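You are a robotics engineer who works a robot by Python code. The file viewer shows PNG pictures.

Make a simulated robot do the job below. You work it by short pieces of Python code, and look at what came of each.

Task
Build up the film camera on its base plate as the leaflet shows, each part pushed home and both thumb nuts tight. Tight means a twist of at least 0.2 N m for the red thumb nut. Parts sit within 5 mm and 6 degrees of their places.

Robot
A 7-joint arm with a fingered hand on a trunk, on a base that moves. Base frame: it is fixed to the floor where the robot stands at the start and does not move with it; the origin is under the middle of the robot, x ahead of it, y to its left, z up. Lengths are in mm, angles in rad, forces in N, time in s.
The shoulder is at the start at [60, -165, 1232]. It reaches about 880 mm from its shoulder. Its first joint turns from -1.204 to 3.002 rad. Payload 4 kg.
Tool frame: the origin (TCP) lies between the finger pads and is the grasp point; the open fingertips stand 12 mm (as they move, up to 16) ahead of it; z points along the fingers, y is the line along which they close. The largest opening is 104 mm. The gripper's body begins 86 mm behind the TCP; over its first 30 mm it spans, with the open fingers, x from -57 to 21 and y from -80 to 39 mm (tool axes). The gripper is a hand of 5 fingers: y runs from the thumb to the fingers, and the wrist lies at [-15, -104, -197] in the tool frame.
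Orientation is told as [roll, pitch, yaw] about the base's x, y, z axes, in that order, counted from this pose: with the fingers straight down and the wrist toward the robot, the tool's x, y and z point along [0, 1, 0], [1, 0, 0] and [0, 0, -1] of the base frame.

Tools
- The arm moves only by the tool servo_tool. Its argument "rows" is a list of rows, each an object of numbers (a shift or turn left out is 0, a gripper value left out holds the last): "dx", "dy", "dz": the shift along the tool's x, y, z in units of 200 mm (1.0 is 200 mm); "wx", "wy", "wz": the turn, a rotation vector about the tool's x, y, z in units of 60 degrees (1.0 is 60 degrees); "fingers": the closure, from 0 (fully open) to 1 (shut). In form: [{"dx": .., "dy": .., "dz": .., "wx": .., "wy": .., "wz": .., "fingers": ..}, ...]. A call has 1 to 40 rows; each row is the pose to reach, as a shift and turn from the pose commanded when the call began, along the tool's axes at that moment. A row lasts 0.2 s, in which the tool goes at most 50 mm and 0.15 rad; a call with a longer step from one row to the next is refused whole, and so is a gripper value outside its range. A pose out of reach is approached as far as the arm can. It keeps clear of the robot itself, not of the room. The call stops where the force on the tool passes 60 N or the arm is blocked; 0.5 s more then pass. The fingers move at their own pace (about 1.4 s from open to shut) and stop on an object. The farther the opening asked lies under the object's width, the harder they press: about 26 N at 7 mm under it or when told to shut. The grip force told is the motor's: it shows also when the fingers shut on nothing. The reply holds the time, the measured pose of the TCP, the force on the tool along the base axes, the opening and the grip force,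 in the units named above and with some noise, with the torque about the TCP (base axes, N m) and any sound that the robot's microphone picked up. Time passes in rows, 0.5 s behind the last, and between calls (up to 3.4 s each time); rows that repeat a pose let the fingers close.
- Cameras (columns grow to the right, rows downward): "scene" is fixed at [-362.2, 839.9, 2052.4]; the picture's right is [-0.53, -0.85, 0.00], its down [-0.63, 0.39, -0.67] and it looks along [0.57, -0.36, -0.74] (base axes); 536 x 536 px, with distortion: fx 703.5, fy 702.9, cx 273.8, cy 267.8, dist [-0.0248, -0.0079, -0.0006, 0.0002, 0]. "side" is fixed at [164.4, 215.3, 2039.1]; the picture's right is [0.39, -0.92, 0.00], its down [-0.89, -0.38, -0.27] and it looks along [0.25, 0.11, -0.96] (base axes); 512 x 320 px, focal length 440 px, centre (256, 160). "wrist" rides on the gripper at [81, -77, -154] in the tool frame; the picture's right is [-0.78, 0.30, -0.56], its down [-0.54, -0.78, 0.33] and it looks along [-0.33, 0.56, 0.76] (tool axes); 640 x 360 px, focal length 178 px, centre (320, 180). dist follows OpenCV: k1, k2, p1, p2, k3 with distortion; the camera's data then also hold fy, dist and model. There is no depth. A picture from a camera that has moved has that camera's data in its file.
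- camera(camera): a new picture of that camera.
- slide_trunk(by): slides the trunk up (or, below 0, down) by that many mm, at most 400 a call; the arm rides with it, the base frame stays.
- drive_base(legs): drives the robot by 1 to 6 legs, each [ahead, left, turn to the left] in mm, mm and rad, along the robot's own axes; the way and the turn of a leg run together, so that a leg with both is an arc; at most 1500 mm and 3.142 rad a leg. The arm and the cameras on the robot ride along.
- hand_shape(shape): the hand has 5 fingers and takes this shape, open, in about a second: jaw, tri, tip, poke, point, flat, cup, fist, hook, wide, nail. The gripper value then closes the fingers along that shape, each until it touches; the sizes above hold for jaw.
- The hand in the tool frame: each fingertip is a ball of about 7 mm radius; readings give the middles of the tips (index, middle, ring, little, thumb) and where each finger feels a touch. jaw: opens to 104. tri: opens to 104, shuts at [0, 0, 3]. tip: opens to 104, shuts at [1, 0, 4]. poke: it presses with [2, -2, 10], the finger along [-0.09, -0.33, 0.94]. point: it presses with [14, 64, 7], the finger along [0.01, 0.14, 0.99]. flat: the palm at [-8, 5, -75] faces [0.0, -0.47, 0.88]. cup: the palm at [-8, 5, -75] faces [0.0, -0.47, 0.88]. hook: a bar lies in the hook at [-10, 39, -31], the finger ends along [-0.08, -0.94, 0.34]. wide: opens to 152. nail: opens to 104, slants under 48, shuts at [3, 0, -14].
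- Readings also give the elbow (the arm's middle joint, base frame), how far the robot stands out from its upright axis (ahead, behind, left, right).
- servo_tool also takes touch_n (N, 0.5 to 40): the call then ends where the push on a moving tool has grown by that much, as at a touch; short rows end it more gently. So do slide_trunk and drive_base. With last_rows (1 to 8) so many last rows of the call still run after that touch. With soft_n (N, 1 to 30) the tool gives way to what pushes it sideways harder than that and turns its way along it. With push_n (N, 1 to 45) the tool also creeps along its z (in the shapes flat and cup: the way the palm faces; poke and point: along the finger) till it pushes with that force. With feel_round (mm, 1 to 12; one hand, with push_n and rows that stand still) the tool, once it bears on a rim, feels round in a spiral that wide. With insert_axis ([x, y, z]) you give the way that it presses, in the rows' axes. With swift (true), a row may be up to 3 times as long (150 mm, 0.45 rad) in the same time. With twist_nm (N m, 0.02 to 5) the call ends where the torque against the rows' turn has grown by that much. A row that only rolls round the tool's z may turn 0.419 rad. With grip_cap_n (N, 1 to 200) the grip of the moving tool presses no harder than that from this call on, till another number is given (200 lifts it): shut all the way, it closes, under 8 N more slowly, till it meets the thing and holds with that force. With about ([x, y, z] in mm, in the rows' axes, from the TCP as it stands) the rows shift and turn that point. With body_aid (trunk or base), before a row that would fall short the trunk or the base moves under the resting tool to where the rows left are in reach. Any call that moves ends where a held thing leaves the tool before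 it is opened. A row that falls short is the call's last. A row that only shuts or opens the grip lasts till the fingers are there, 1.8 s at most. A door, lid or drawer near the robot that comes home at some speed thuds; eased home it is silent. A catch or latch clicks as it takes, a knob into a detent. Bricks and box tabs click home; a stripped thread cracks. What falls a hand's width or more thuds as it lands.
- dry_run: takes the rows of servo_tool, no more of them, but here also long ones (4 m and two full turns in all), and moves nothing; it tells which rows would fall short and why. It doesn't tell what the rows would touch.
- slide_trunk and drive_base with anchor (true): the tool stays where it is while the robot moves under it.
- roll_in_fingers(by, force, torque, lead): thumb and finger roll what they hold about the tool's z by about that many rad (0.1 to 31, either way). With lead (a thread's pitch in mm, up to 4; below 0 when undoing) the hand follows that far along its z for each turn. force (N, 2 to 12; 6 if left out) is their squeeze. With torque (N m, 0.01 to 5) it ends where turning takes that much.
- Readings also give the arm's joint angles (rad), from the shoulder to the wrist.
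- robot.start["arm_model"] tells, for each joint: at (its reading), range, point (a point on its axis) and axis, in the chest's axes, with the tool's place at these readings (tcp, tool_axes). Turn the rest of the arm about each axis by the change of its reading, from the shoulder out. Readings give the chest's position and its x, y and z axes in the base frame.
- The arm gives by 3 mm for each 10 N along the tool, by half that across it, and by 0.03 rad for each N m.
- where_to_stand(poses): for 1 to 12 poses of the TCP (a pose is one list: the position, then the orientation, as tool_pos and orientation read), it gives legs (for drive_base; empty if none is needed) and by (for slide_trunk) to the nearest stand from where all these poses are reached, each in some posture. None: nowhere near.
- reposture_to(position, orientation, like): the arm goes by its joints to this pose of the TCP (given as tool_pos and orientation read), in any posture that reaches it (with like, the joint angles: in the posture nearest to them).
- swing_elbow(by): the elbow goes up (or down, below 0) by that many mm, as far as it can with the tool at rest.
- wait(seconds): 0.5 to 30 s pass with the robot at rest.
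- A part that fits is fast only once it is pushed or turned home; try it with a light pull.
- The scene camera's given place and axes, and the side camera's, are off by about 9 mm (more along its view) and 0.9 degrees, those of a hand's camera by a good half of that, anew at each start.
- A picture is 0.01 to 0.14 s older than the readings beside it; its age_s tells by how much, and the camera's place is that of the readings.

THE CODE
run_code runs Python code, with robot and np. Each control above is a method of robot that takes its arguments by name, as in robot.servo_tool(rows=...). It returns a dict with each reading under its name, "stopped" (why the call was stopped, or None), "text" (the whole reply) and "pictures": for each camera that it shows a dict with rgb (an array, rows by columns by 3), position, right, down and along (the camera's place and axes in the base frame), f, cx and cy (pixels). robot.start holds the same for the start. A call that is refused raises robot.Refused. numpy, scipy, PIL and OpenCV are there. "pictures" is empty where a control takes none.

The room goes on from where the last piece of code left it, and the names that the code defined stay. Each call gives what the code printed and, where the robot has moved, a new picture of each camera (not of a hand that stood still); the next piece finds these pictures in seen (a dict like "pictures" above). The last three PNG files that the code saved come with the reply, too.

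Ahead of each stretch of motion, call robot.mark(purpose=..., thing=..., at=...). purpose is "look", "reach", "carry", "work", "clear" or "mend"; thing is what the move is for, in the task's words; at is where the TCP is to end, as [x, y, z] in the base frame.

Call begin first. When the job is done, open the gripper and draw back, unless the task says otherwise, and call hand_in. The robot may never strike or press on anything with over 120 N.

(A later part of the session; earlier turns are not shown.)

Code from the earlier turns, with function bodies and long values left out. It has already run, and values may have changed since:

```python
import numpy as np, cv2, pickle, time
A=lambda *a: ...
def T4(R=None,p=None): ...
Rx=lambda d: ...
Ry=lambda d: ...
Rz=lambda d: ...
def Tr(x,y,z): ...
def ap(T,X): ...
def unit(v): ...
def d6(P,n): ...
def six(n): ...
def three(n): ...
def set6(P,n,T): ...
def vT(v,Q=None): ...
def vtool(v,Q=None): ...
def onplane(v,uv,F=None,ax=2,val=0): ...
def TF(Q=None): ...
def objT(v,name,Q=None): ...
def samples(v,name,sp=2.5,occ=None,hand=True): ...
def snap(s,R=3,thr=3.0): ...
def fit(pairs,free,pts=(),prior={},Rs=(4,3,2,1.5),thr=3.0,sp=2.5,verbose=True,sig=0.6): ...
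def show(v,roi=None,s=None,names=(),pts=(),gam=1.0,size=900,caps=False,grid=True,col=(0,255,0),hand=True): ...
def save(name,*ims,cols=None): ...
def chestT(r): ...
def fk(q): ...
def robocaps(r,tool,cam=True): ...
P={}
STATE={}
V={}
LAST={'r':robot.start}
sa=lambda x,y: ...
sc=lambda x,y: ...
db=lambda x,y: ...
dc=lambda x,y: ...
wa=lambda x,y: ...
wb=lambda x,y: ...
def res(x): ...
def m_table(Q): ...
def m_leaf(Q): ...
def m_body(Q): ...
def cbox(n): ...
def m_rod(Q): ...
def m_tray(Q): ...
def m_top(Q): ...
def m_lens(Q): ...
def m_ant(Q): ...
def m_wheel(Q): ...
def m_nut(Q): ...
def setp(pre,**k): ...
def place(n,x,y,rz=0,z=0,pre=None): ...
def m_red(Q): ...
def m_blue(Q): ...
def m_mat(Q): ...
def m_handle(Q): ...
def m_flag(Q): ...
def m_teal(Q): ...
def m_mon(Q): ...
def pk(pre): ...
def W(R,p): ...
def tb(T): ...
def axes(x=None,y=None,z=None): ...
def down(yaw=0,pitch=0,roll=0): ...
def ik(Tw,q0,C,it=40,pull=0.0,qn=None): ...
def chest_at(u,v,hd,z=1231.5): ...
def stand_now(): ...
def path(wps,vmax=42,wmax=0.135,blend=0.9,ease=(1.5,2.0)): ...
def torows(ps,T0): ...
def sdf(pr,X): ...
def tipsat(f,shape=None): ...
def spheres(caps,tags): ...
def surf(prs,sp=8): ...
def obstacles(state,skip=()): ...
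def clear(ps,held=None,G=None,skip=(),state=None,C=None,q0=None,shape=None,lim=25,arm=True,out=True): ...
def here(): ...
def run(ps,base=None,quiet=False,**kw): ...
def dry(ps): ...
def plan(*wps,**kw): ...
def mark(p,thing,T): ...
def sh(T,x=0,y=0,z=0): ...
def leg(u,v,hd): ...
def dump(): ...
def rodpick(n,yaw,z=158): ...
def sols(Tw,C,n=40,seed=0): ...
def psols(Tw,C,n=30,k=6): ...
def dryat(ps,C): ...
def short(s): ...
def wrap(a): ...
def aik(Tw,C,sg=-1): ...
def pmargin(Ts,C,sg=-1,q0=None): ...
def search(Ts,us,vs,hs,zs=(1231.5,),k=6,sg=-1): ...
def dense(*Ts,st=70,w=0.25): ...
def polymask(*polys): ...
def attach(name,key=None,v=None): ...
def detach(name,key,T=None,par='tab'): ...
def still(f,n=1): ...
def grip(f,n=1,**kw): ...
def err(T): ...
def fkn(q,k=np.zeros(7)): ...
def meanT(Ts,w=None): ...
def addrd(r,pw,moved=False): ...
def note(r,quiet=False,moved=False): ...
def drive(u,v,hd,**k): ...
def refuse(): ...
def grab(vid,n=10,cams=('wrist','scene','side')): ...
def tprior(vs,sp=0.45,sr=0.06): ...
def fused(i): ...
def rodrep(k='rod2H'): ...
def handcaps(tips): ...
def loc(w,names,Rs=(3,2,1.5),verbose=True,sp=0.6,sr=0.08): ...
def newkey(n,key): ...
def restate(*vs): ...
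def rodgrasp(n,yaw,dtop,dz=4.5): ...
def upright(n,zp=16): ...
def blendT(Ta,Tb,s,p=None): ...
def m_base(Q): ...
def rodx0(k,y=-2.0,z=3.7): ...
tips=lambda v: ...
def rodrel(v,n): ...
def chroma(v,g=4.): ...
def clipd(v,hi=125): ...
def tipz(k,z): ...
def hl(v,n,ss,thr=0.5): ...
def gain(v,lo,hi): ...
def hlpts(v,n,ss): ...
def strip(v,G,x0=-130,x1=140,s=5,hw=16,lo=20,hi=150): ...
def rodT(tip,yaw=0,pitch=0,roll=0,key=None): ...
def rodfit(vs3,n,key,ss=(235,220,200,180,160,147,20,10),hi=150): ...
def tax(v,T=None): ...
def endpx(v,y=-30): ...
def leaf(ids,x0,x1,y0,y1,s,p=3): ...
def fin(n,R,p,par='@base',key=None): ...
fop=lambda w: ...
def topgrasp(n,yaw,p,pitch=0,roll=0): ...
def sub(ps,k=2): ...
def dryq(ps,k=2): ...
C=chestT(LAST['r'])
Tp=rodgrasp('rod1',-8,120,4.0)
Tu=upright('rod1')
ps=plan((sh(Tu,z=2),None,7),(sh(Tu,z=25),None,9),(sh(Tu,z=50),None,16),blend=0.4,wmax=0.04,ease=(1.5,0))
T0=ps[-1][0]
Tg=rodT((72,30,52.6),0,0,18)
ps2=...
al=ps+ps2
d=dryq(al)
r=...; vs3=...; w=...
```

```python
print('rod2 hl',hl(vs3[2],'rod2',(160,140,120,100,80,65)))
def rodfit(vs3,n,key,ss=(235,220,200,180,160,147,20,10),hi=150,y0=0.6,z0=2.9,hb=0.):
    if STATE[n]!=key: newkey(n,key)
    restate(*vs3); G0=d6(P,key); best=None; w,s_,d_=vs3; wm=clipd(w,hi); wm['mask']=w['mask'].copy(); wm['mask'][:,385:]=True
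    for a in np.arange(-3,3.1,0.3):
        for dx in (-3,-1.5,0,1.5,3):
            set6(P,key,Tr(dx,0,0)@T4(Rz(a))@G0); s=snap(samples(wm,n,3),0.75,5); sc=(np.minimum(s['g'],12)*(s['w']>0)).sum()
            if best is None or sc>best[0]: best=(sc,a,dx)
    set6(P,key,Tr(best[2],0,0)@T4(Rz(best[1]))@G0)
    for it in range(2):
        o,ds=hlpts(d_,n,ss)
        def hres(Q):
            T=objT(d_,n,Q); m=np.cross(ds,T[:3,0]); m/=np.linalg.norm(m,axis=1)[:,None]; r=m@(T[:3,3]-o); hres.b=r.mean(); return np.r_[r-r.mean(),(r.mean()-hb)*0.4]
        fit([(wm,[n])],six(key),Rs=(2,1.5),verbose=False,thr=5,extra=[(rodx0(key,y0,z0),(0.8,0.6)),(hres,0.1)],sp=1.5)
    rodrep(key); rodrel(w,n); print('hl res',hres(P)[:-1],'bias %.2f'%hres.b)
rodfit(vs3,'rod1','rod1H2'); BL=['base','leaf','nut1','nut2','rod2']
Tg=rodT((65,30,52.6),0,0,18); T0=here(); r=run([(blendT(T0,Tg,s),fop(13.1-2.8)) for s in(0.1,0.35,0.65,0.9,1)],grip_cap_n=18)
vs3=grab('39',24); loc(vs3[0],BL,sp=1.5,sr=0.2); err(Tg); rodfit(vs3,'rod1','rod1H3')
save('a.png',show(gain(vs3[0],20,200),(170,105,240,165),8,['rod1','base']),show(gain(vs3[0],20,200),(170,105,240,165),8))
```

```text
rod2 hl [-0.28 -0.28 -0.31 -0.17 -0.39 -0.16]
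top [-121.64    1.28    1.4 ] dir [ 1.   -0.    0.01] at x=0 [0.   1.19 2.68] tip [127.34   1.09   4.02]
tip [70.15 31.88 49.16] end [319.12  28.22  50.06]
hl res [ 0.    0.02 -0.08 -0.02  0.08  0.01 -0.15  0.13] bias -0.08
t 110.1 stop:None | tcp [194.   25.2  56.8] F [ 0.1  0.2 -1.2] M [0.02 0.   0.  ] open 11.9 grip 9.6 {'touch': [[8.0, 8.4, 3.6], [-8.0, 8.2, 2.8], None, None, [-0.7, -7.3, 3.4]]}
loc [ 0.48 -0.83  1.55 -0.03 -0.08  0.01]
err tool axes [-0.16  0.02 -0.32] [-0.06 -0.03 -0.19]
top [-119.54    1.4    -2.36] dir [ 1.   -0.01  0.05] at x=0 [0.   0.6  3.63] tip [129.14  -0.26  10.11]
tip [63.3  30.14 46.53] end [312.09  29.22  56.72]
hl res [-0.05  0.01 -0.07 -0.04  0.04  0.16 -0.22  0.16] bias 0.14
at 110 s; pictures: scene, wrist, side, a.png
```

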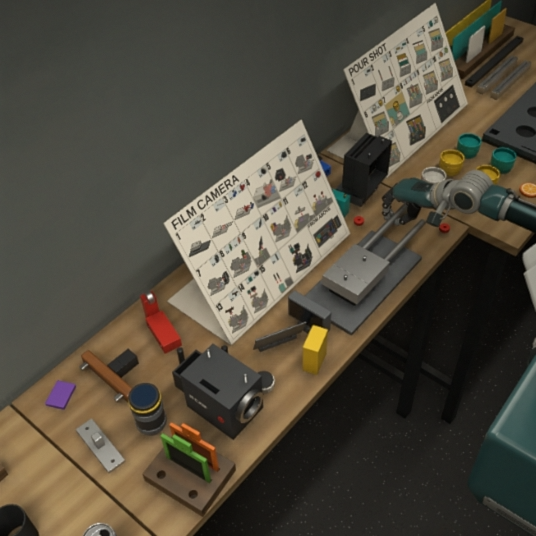

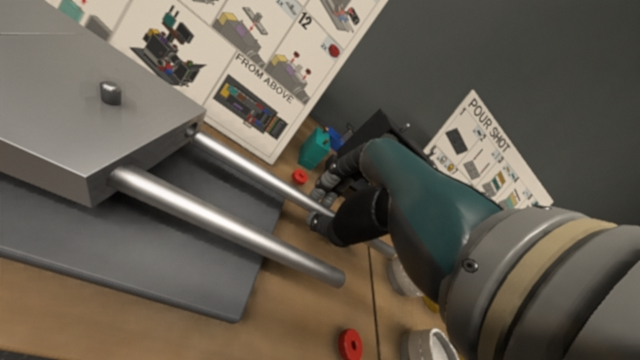

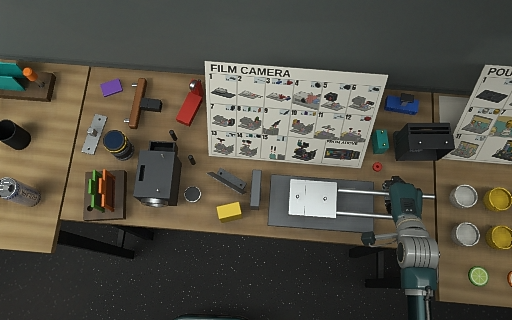

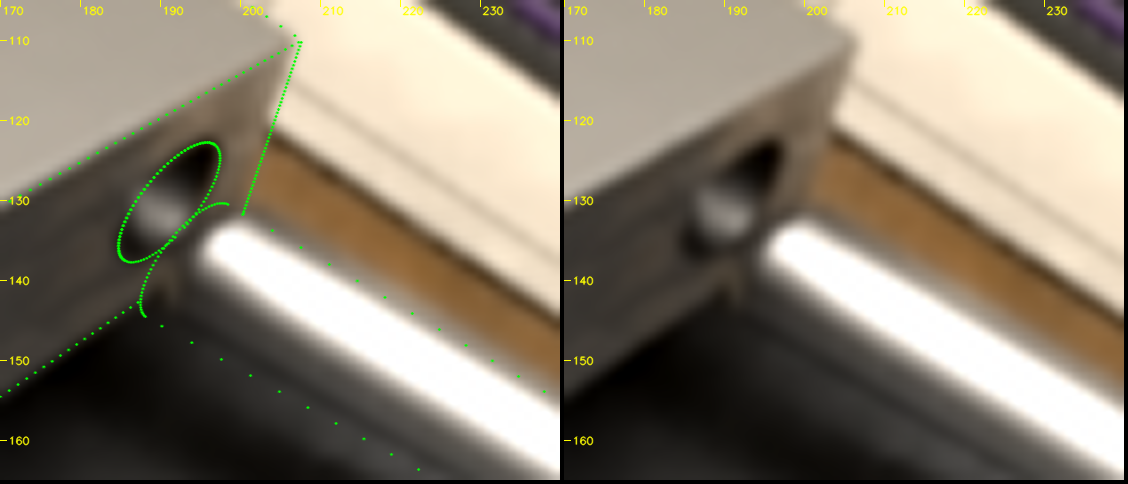

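```python
w38,w39=V['wr38'],vs3[0]; set6(P,'rod1H3',d6(P,'rod1H2'))
for v in (w38,w39,V['si38'],V['si39']): print(v['cam'],hl(v,'rod1',(235,220,200,180,160,147,20,10)))
def st2(v,k,lo,hi):
    im=strip(v,d6(P,k),-20,145,s=8,lo=lo,hi=hi)
    for y in(-7.5,7.5): im[int((16-y)*8),::6]=(0,255,0)
    return im
save('a.png',st2(w38,'rod1H2',10,140),st2(w39,'rod1H2',10,140),st2(V['wr22'],'rod2H15',10,140),cols=1)
```

```text
wrist [0.59 0.73 0.94 1.08 1.22 1.33 3.54 4.57]
wrist [-0.34 -0.12  0.13  0.35  0.6   0.72  3.34  4.04]
side [-0.08 -0.06 -0.16 -0.1  -0.   -0.07 -0.23  0.05]
side [-0.57 -0.59 -0.52 -0.58 -0.31 -0.33 -0.3   0.08]
at 110 s; pictures: a.png
```

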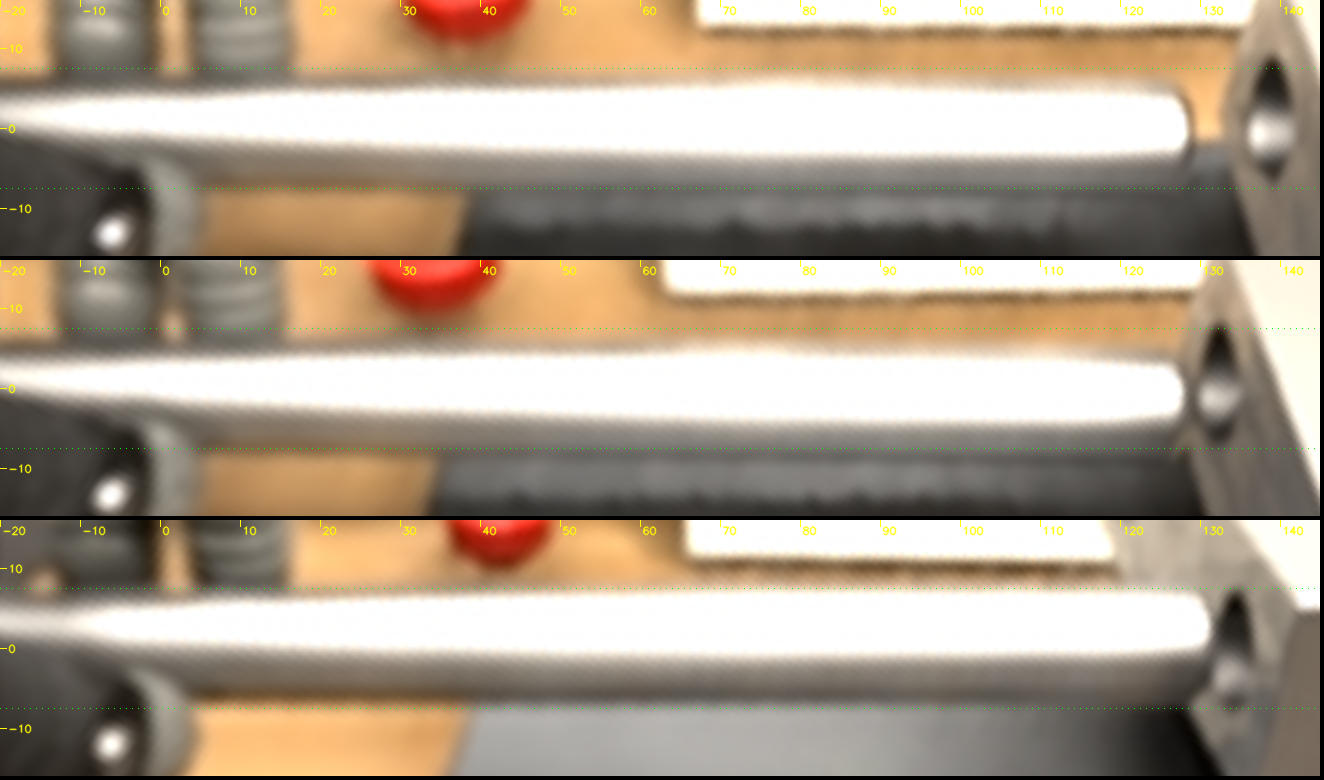

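```python
def hlres(v,n,ss):
    o,ds=hlpts(v,n,ss)
    def fn(Q):
        T=objT(v,n,Q); o=vT(v,Q)[:3,3]; a=T[:3,0]; m=np.cross(ds,a); m/=np.linalg.norm(m,axis=1)[:,None]
        Lp=ap(TF(Q),[0,-np.tan(np.radians(Q['li.a']))*1500,1553]); pj=lambda x: unit(x-a*(x@a)); X=T[:3,3]-a*ss[0]
        h=unit(pj(o-X)+pj(Lp-X)); return m@(T[:3,3]+7.5*h-o)
    return fn
P['li.a']=10.; w39,s39,d39=vs3
for v,ss in((w38,(160,145,130,115,100)),(w39,(160,145,130,115,100)),(d39,(160,140,120,100,80)),(s39,(160,140,120,100,80)),(V['si35'],(160,120,80,40,15)),(V['sc35'],(160,120,80,40,15))): print(v['cam'],hlres(v,'rod2',ss)(P))
def rodfit2(vs3,n,key,y0=0.6,z0=2.9,ss=(235,220,200,180,160),rear=(20,10)):
    if STATE[n]!=key: newkey(n,key)
    restate(*vs3); w,s_,d_=vs3
    for it in range(3):
        ex=[(hlres(w,n,ss),0.12),(hlres(d_,n,ss+rear),0.2),(hlres(s_,n,ss[:-1]),0.35),(rodx0(key,y0,z0),(1.2,1.0)),(lambda Q:A(Q[key+'.x']-x0),0.1)]; x0=P[key+'.x']
        fit([],six(key),Rs=(1.5,),verbose=False,extra=ex)
    rodrep(key); rodrel(w,n); print([np.round(f(P),1) for f,s in ex[:3]])
rodfit2(vs3,'rod1','rod1H3')
```

```text
wrist [-0.48 -0.42 -0.36 -0.35 -0.32]
wrist [-0.46 -0.43 -0.37 -0.35 -0.34]
side [-0.34 -0.37 -0.39 -0.24 -0.48]
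scene [-1.28  0.35  0.4   0.33  0.23]
side [-0.35 -0.37 -0.44 -0.34 -0.42]
scene [-1.23  0.42  1.42  1.53  1.28]
top [-121.64    1.18    0.38] dir [ 1.   -0.01  0.03] at x=0 [0.   0.62 4.09] tip [127.24   0.03   7.97]
tip [65.23 29.76 48.64] end [314.17  29.87  54.03]
[array([-0., -0.,  0., -0., -0.]), array([-0. , -0.1, -0.1, -0.1,  0.1, -0.2,  0.2]), array([0.4, 0.4, 0.4, 0.3])]
at 110 s; pictures: none, as the robot has not moved
```

```python
P['li.a']=15.5
def rodfit2(vs3,n,key,y0=0.6,z0=3.2,ss=(235,220,200,180,160),rear=(20,10)):
    if STATE[n]!=key: newkey(n,key)
    restate(*vs3); w,s_,d_=vs3; x0=P[key+'.x']
    for it in range(3):
        ex=[(hlres(w,n,ss),0.12),(hlres(d_,n,ss+rear),0.15),(rodx0(key,y0,z0),(1.5,1.2)),(lambda Q:A(Q[key+'.x']-x0),0.1)]
        fit([],six(key),Rs=(1.5,),verbose=False,extra=ex)
    rodrep(key); rodrel(w,n); print([np.round(f(P),1) for f,s in ex[:2]])
P['rod1H3.x']-=0.7; rodfit2(vs3,'rod1','rod1H3'); LAST['T']=vtool(w39)
Tg=rodT((64,30,52.6),0,0,18); T0=here(); r=run([(blendT(T0,Tg,s),None) for s in(0.1,0.35,0.65,0.9,1)])
vs3=grab('40',24); loc(vs3[0],BL,sp=1.5,sr=0.2); err(Tg); rodfit2(vs3,'rod1','rod1H4')
save('a.png',show(gain(vs3[0],20,200),(170,105,240,165),8,['rod1','base']),show(gain(vs3[0],20,200),(170,105,240,165),8),st2(vs3[0],'rod1H4',10,140),cols=2)
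```

```text
top [-122.34    1.57    0.45] dir [ 1.   -0.01  0.03] at x=0 [0.   0.96 4.06] tip [126.55   0.33   7.79]
tip [65.92 30.   48.9 ] end [314.87  30.27  54.08]
[array([-0.,  0.,  0., -0., -0.]), array([ 0. , -0. ,  0. , -0.1,  0.1, -0.2,  0.2])]
t 111.6 stop:None | tcp [191.8  24.   58.3] F [ 0.1  0.2 -0.1] M [-0.   -0.01  0.02] open 13.3 grip 9.8 {'touch': [[7.6, 8.5, 4.5], [-8.5, 7.9, 3.0], None, None, [-0.3, -7.6, 2.7]]}
loc [ 0.28 -0.45  1.68 -0.08 -0.13 -0.05]
err tool axes [ 0.18 -0.47 -0.56] [ 0.07  0.21 -0.02]
top [-122.34    1.52    1.55] dir [ 1.   -0.01  0.02] at x=0 [0.   0.79 4.27] tip [126.59   0.03   7.09]
tip [63.8  28.66 53.99] end [312.78  29.85  51.51]
[array([-0.,  0.,  0., -0., -0.]), array([ 0.1, -0.1,  0. , -0.2,  0.2,  0.1, -0.1])]
at 112 s; pictures: scene, wrist, side, a.png
```

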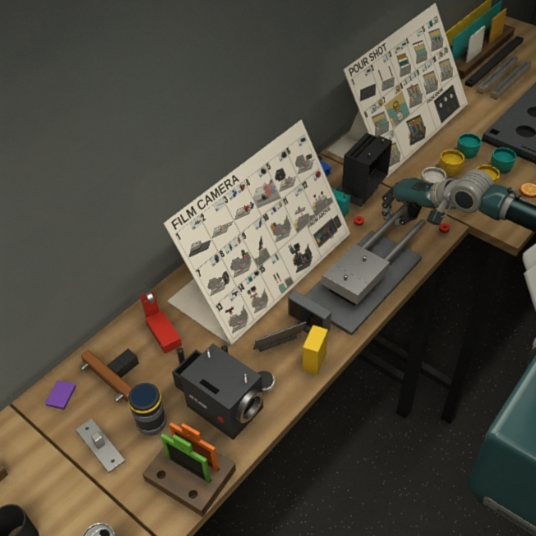

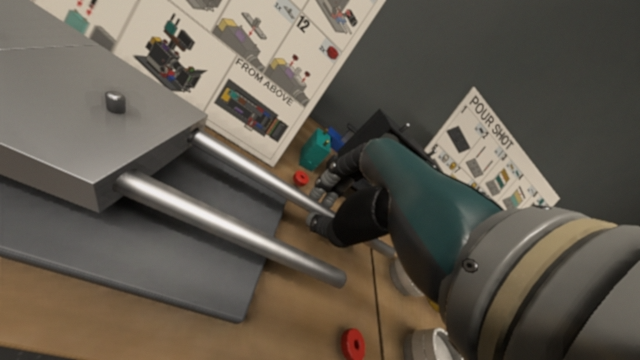

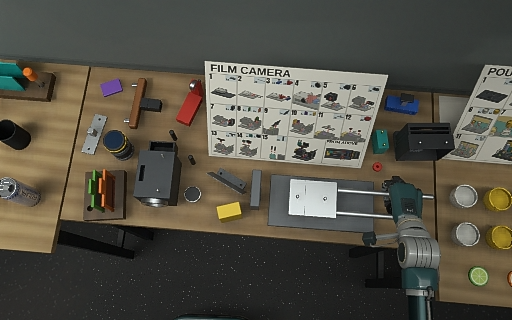

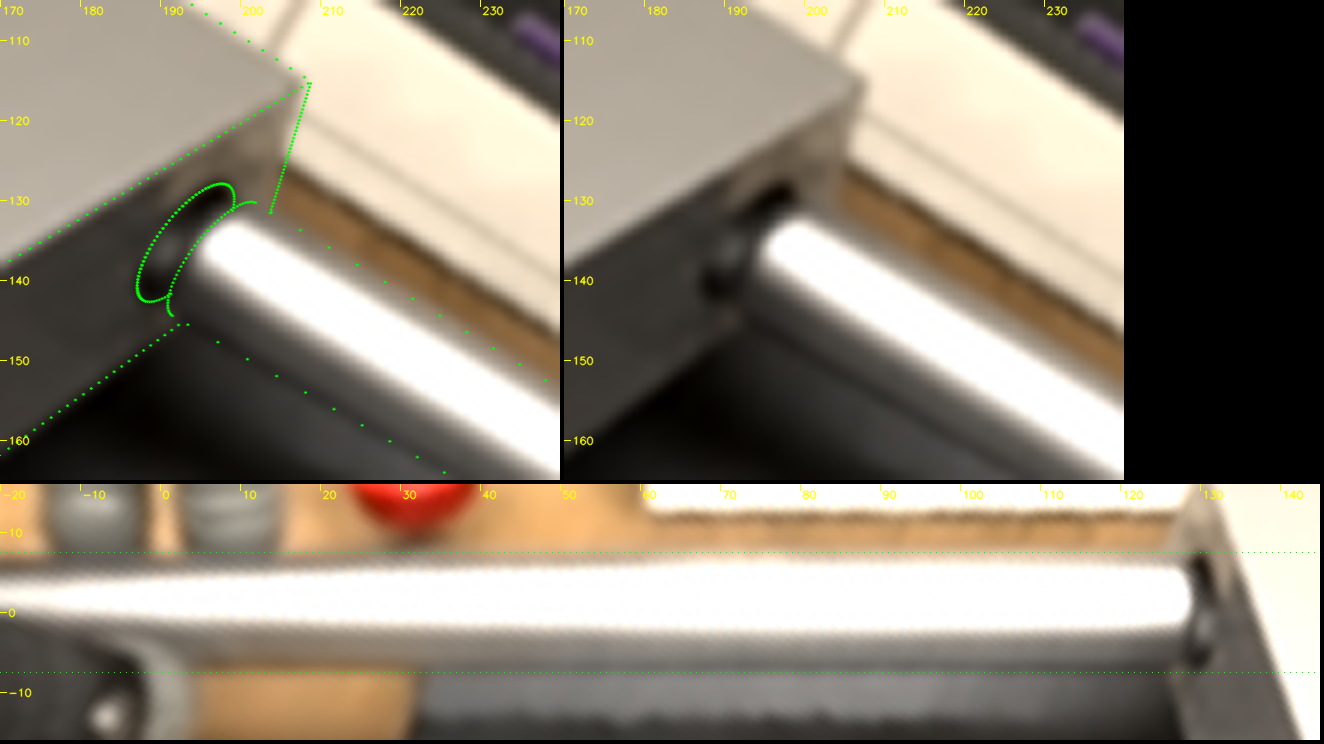

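```python
LAST['T']=vtool(vs3[0]); T0=here()
ps=[(sh(T0,x=-x,y=0.7*s,z=-0.7*s),None) for x,s in[(0.8,0.7),(1.6,1.2),(2,1.5),(2,1.8),(2,2.1),(2,2.4),(2,2.7),(2,3.0),(2,3.0),(2,2.5),(2,2.0)]]
r=run(ps,push_n=4,insert_axis=tax((-1,0,0)))
vs3=grab('41',16); loc(vs3[0],BL,sp=1.5,sr=0.2); rodrel(vs3[0],'rod1'); w=vs3[0]
save('a.png',show(gain(w,20,200),(170,105,280,185),8,['rod1','base']))
```

```text
t 114.3 stop:None | tcp [186.1  25.9  56.9] F [-0.2 -0.3 -0.5] M [-0.03  0.01 -0.01] open 11.5 grip 0.1 
loc [ 0.22 -0.65  1.2  -0.03 -0.11  0.  ]
tip [58.09 30.11 52.91] end [307.07  31.42  50.53]
at 115 s; pictures: scene, wrist, side, a.png
```

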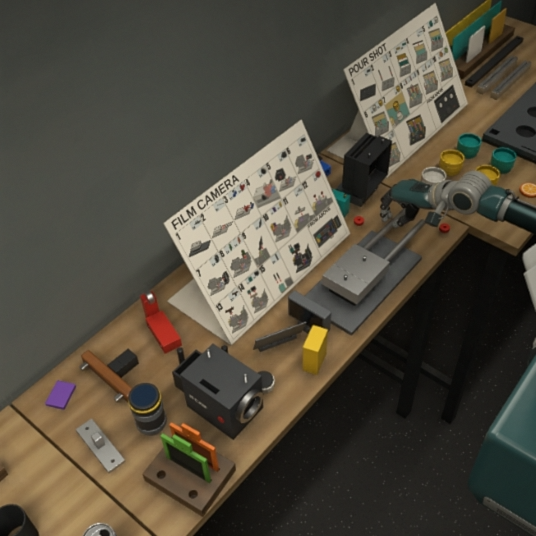

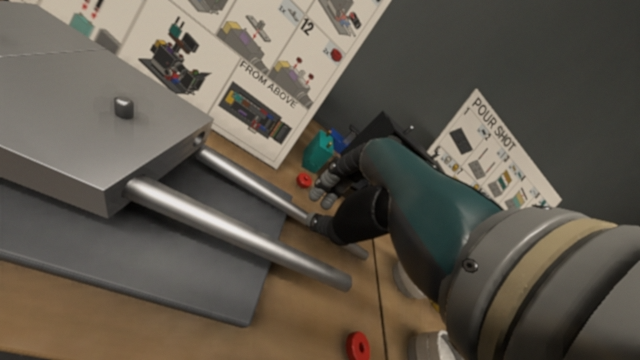

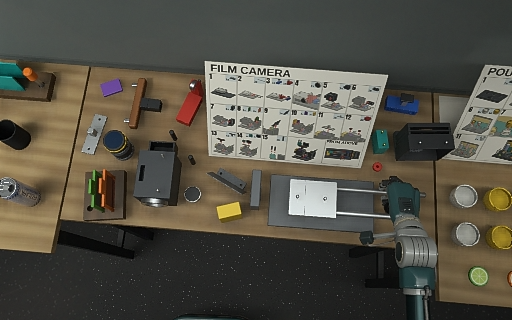

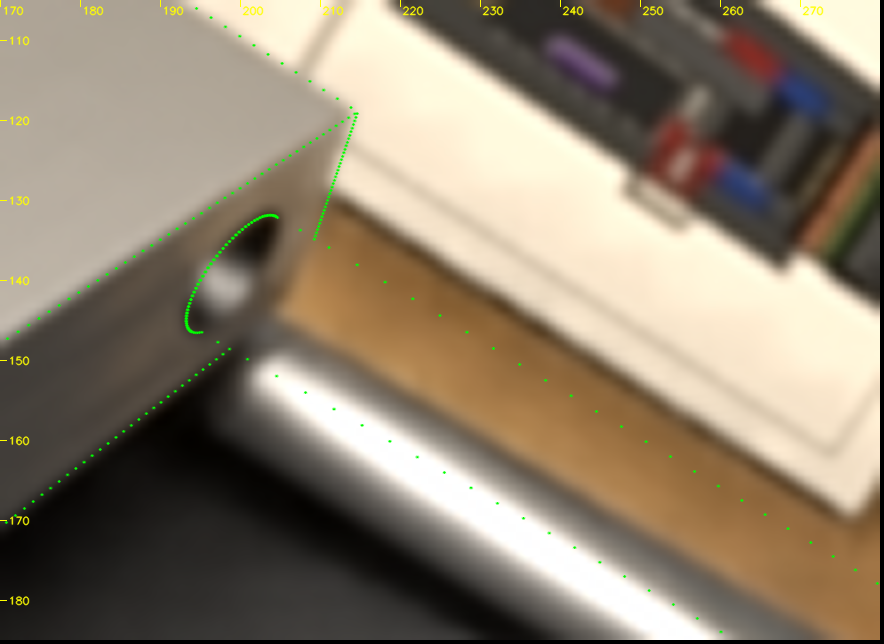

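```python
print(r['text'].split('\n')[-3:]); w,s_,d_=vs3
fin('rod1',Ry(4),(312,38,8),key='rod1L'); restate(*vs3)
B=objT(STATE,'base')
print(onplane(d_,[(338,190),(380,192),(435,198)],B,2,18))
save('a.png',show(w,(180,120,400,290),4,['rod1'],gam=0.7),show(d_,(320,170,450,240),6,['rod1'],gam=0.8),show(s_,(345,185,440,270),6,['rod1'],gam=0.8),cols=2)
```

```text
['stands out: [609.0, 240.0, 240.0, 562.0]', 'chest position: [-190.5, 255.7, 1210.2]', 'chest axes: [[0.9385, 0.3452, -0.0015], [-0.3452, 0.9385, 0.0043], [0.0029, -0.0035, 1.0]]']
[[ 72.12  37.42  18.  ]
 [184.48  40.6   18.  ]
 [330.91  35.51  18.  ]]
at 115 s; pictures: a.png
```

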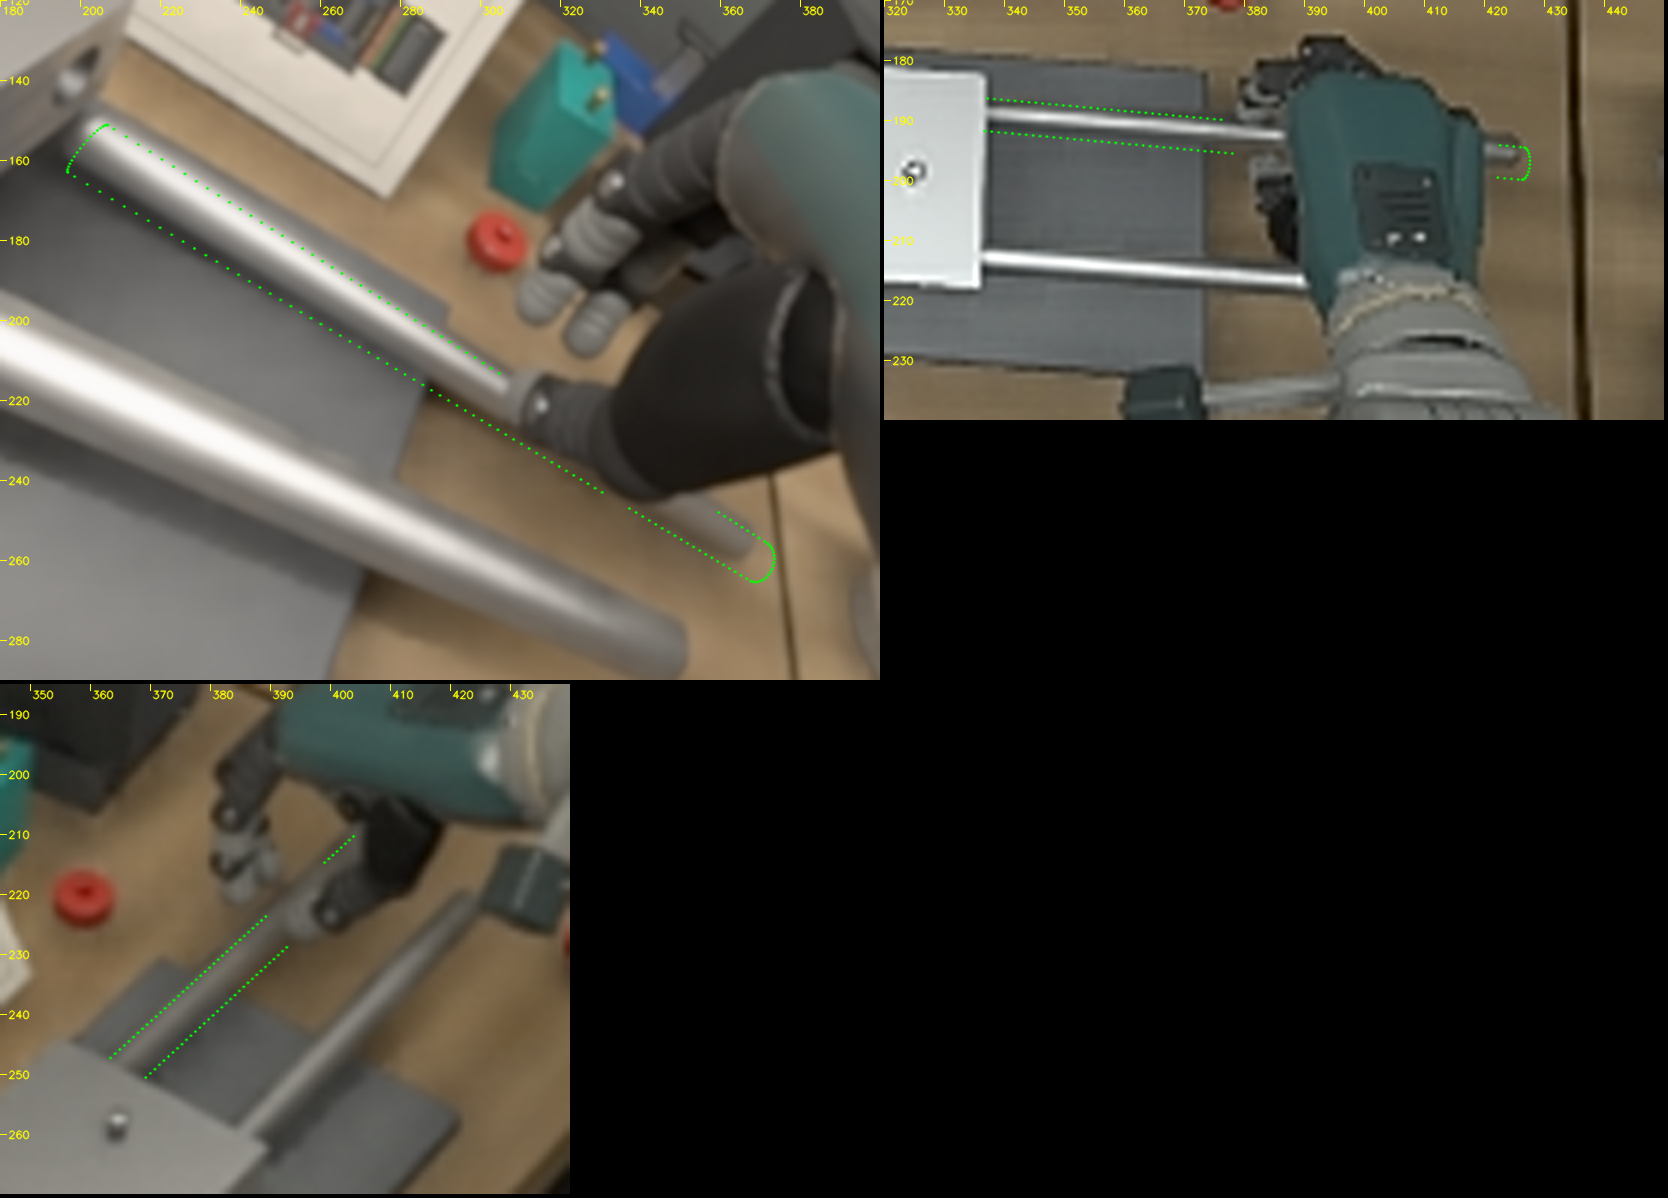

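```python
k='rod1L'; setp(k,x=307,y=42,z=7.6,ry=4.6,rz=1)
def lie(Q):
    G=d6(Q,k); d=G[:3,0]; return A(G[2,3]-7.6,(G[:3,3]+d*(168-G[0,3])/d[0])[2]-18.8)
for it in range(3):
    ss=(235,220,200,180,160); ex=[(hlres(w,'rod1',ss),0.15),(hlres(d_,'rod1',ss+(12,)),0.2),(lie,0.7)]
    fit([],[k+'.y',k+'.z',k+'.ry',k+'.rz'],Rs=(1.5,),verbose=False,extra=ex)
fit([(clipd(w,150),['rod1']),(chroma(d_),['rod1'])],[k+'.x'],Rs=(4,3,2),thr=5)
rodrel(w,'rod1'); print([np.round(f(P),1) for f,s in ex])
im=show(w,(180,120,400,290),4,['rod1'],gam=0.7)
T=objT(STATE,'rod1'); x=-T[:3,0]; z=TF()[:3,:3]@Rx(10)@A(0,0,-1); z=unit(z-x*(z@x)); Tp=T4(np.c_[x,np.cross(z,x),z],T[:3,3]+x*124)@Tr(0,0,-3.3)
print(tb(Tp)[:3,3]); ps=plan((Tp@Tr(0,0,-22),0.66),(Tp,0.66),vmax=12,wmax=0.06); clear(ps,lim=20); save('a.png',im)
```

```text
n 122 med|e| 0.65 rod1L.x=306.33(0.33)
tip [58.75 37.49 30.68] end [306.33  46.29   5.55]
[array([ 0.4,  0.2, -0. , -0.2, -0.3]), array([ 0.3,  0. ,  0.1, -0.4, -0.3,  0.4]), array([-2. ,  0.8])]
[184.33  38.26  21.3 ]
clear(7): base 5(idx@6), table 7(thumb@6), rod1 9(idx@6), rod2 11(thumb@6) | ik err 0.002, margins [1.23 1.39 2.37 0.98 1.56 1.21 2.85], qend [ 0.3   1.09 -0.2   1.35  1.3  -0.79 -0.15]
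at 115 s; pictures: a.png
```

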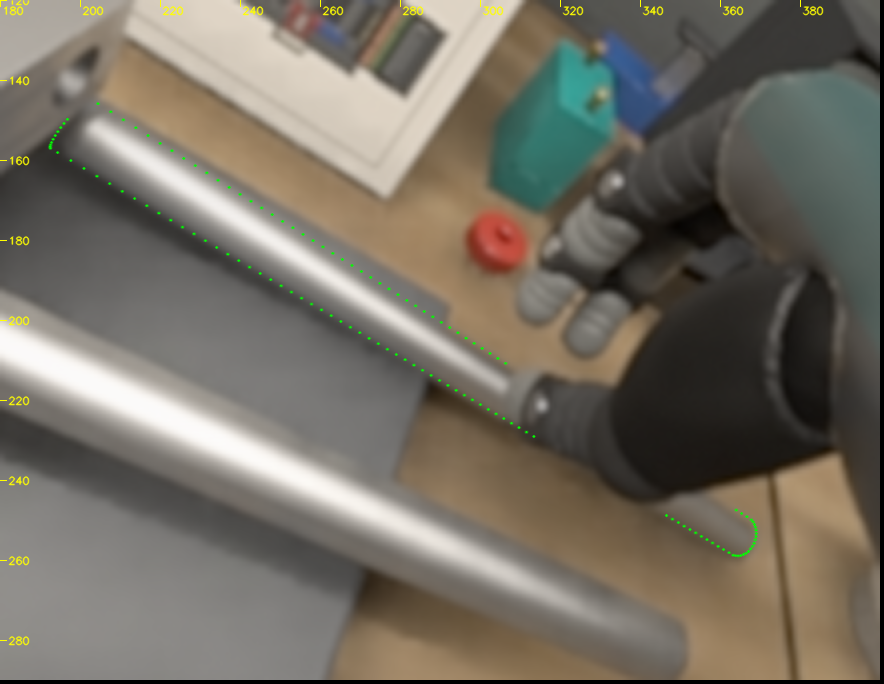

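```python
mark('mend','rod',Tp); r=run(ps)
w,=grab('42',8,('wrist',)); loc(w,BL,sp=1.5,sr=0.2); err(Tp)
r=run([(Tp,0.78),(Tp,1.0),(Tp,1.0)],grip_cap_n=16); print(r['fingertips'])
vs3=grab('43',12); w=vs3[0]; loc(w,BL,sp=1.5,sr=0.2); attach('rod1','rod1H5'); restate(*vs3); rodrep('rod1H5')
tc=np.array([t for t in r['touch'] if t is not None]); y0=(tc[:2,1].mean()+tc[2,1])/2; z0=tc[:,2].mean(); print(y0,z0)
if len(tc)==3 and 0.5<z0<5.5:
    T0=here(); Tg=rodT((66,30,52.6),0,0,18)
    ps=plan((sh(T0,x=9,z=5),None,5),(blendT(sh(T0,x=14),Tg,0.6),None,10),(Tg,None,8),wmax=0.04,blend=0.6); clear(ps,'rod1',lim=12); r=run(ps)
    vs3=grab('44',20); loc(vs3[0],BL,sp=1.5,sr=0.2); err(Tg); rodfit2(vs3,'rod1','rod1H6',y0,z0+0.7)
    save('a.png',show(gain(vs3[0],20,200),(170,105,240,165),8,['rod1','base']),show(gain(vs3[0],20,200),(170,105,240,165),8),st2(vs3[0],'rod1H6',10,140),cols=2)
```

```text
t 116.7 stop:None | tcp [185.3  37.9  21.9] F [ 0.1 -0.3 -0.8] M [-0.02  0.01 -0.02] open 33.6 grip 0.1 
loc [ 0.34  0.25  0.94 -0.26 -0.13  0.03]
err tool axes [-0.5  -0.05  0.16] [-0.34 -0.08  0.27]
t 118.4 stop:None | tcp [184.3  37.7  21.6] F [ 0.3  0.9 -0.1] M [-0.01  0.01  0.01] open 9.9 grip 16.1 {'mean force': [0.07, -0.16, 0.42], 'touch': [[9.1, 7.3, 3.2], [-8.1, 6.1, 3.7], None, None, [0.4, -7.8, 3.3]]}
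[[9.1, 11.0, 4.5], [-8.8, 11.1, 4.0], [-24.4, -6.9, -60.1], [-35.6, -8.7, -65.8], [0.2, -12.0, 3.4]]
loc [-0.18  0.07  1.02 -0.25 -0.16 -0.03]
top [-123.85   -0.04    3.17] dir [ 1.  0. -0.] at x=0 [0.   0.48 2.69] tip [125.15   1.     2.2 ]
-0.5500000000000003 3.4
clear(9): table* -1(HELD@0), base* 1(HELD@0), base 4(idx@0), table 10(thumb@0) | ik err 0.000, margins [1.2  1.38 2.37 0.96 1.55 1.21 2.83], qend [ 0.05  1.19 -0.05  1.55  1.14 -0.61  0.05]
t 120.8 stop:None | tcp [193.1  26.6  57.7] F [ 0.2 -0.5 -1.6] M [-0.   -0.01 -0.03] open 9.8 grip 16.3 {'touch': [[8.2, 6.9, 3.5], [-8.2, 5.6, 3.0], None, None, [-0.3, -8.0, 3.2]]}
loc [ 0.68 -0.42  1.25 -0.05 -0.09 -0.01]
err tool axes [-0.3   1.3  -1.02] [0.14 0.12 0.19]
top [-123.85   -3.94    4.6 ] dir [ 1.    0.03 -0.01] at x=0 [ 0.   -0.32  2.9 ] tip [125.02   3.34   1.19]
tip [66.41 33.15 56.03] end [315.29  27.33  51.05]
[array([-0.,  0.,  0.,  0.,  0.]), array([ 0. ,  0.1, -0. , -0.1, -0. , -0. ,  0. ])]
at 121 s; pictures: scene, wrist, side, a.png
```

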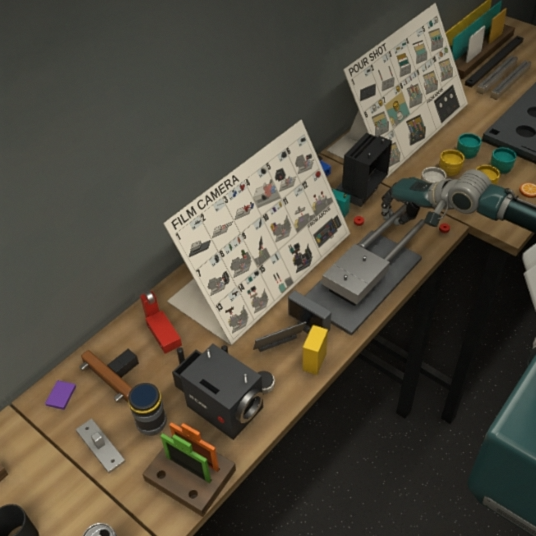

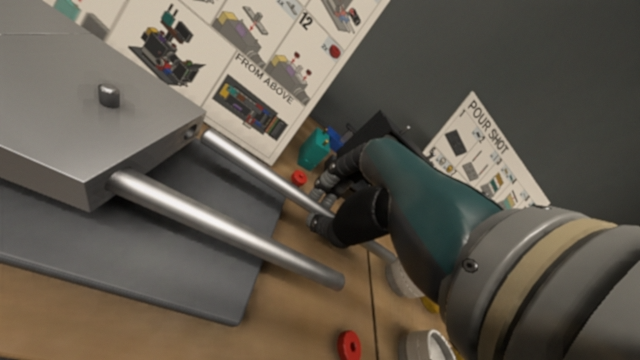

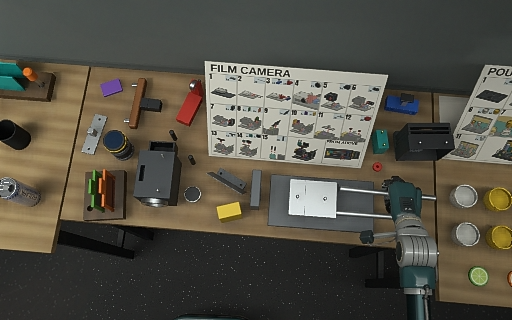

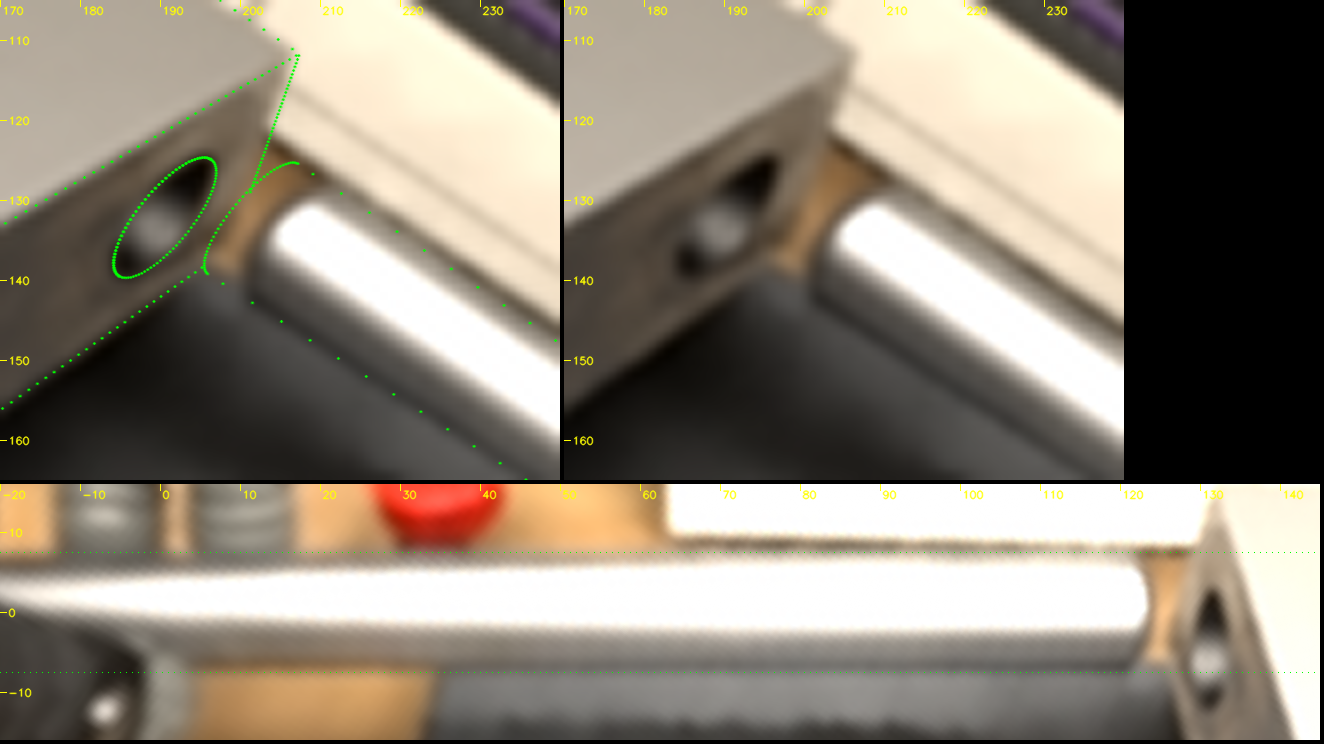

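```python
P['rod1H6.x']-=3.6; LAST['T']=vtool(vs3[0])
Tg=rodT((64,30,52.6),0,0,18); T0=here(); r=run([(blendT(T0,Tg,s),None) for s in(0.1,0.35,0.65,0.9,1)])
vs3=grab('45',24); loc(vs3[0],BL,sp=1.5,sr=0.2); err(Tg); rodfit2(vs3,'rod1','rod1H7',y0,z0+.3)
save('a.png',show(gain(vs3[0],20,200),(170,105,240,165),8,['rod1','base']),show(gain(vs3[0],20,200),(170,105,240,165),8),st2(vs3[0],'rod1H7',10,140),cols=2)
```

```text
t 121.9 stop:None | tcp [187.1  25.6  55. ] F [-0.5 -0.6 -0.9] M [0.03 0.04 0.03] open 9.8 grip 15.6 {'touch': [[9.5, 6.9, 3.8], [-8.1, 5.5, 2.8], None, None, [0.0, -8.5, 3.1]]}
loc [ 1.21 -0.15  0.81 -0.11 -0.09 -0.06]
err tool axes [ 0.49 -0.9   0.97] [0.17 0.35 0.1 ]
top [-127.45   -4.18    4.24] dir [ 1.    0.03 -0.01] at x=0 [ 0.   -0.34  2.77] tip [121.42   3.32   1.38]
tip [63.53 29.45 51.95] end [312.53  29.1   50.86]
[array([-0., -0.,  0.,  0.,  0.]), array([-0. , -0. ,  0. , -0.1,  0.2,  0.1, -0.2])]
at 122 s; pictures: scene, wrist, side, a.png
```

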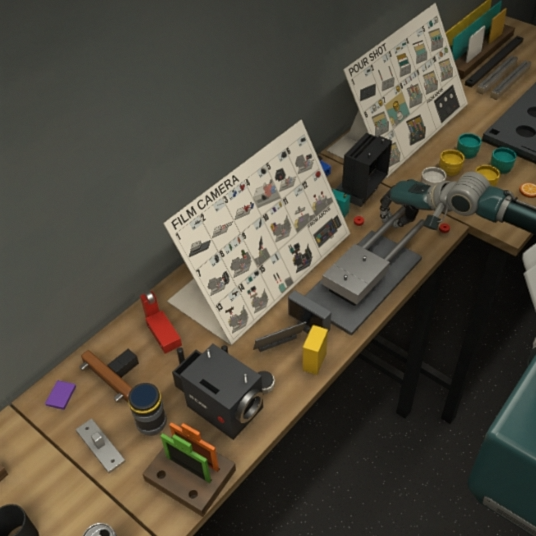

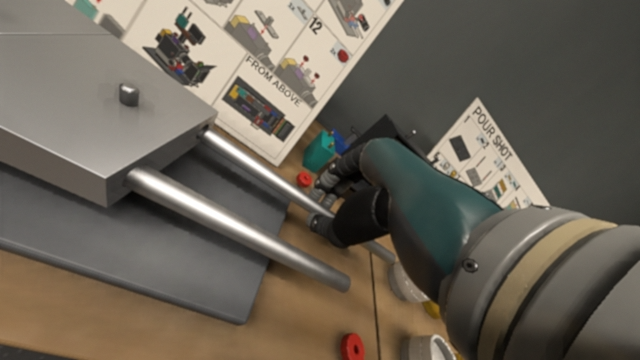

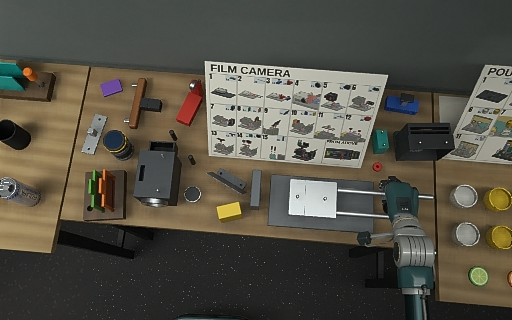

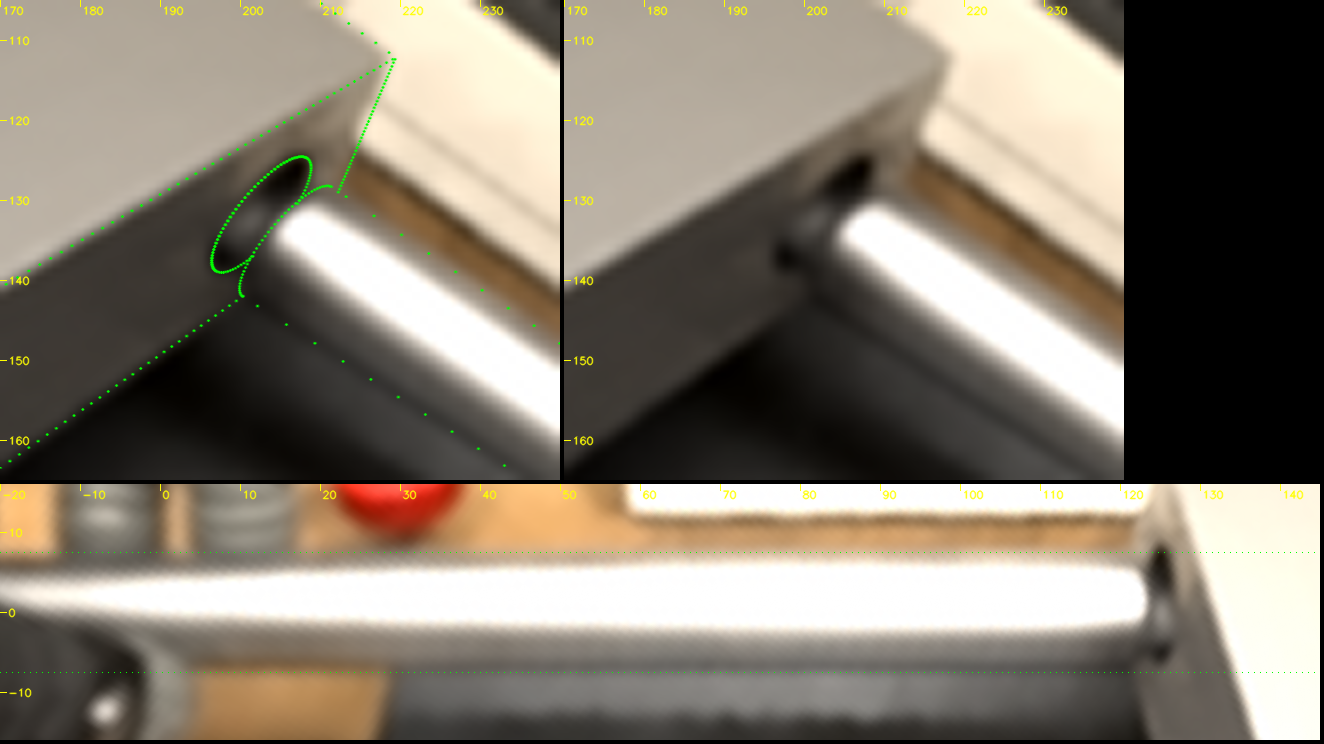

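```python
LAST['T']=vtool(vs3[0]); T0=here()
ps=[(sh(T0,x=-x,y=0.55*c+0.7*s,z=0.7*c-0.7*s),None) for x,c,s in[(0.3,0.7,0),(0.9,1,0),(1.5,1,0),(1.8,1,0),(1.8,1,0.3),(1.8,1,0.7),(1.8,1,0.3),(1.8,1,-0.2),(1.8,1,-0.7),(1.8,1,-0.2)]]
r=run(ps,push_n=3.5,insert_axis=tax((-1,0,0)))
vs3=grab('46',16); loc(vs3[0],BL,sp=1.5,sr=0.2); rodrel(vs3[0],'rod1'); w=vs3[0]
save('a.png',show(gain(w,20,200),(180,105,260,170),8,['rod1','base']),show(gain(w,20,200),(180,105,260,170),8))
```

```text
t 124.3 stop:None | tcp [173.2  25.3  55.9] F [-0.3 -0.5 -1.9] M [ 0.02  0.02 -0.01] open 9.8 grip 16.5 {'touch': [[9.1, 6.5, 3.9], [-8.2, 6.1, 2.2], None, None, [0.1, -8.3, 3.3]]}
loc [ 0.45  0.37  0.63 -0.16 -0.07 -0.05]
tip [50.39 29.51 53.15] end [299.39  29.39  52.07]
at 124 s; pictures: scene, wrist, side, a.png
```

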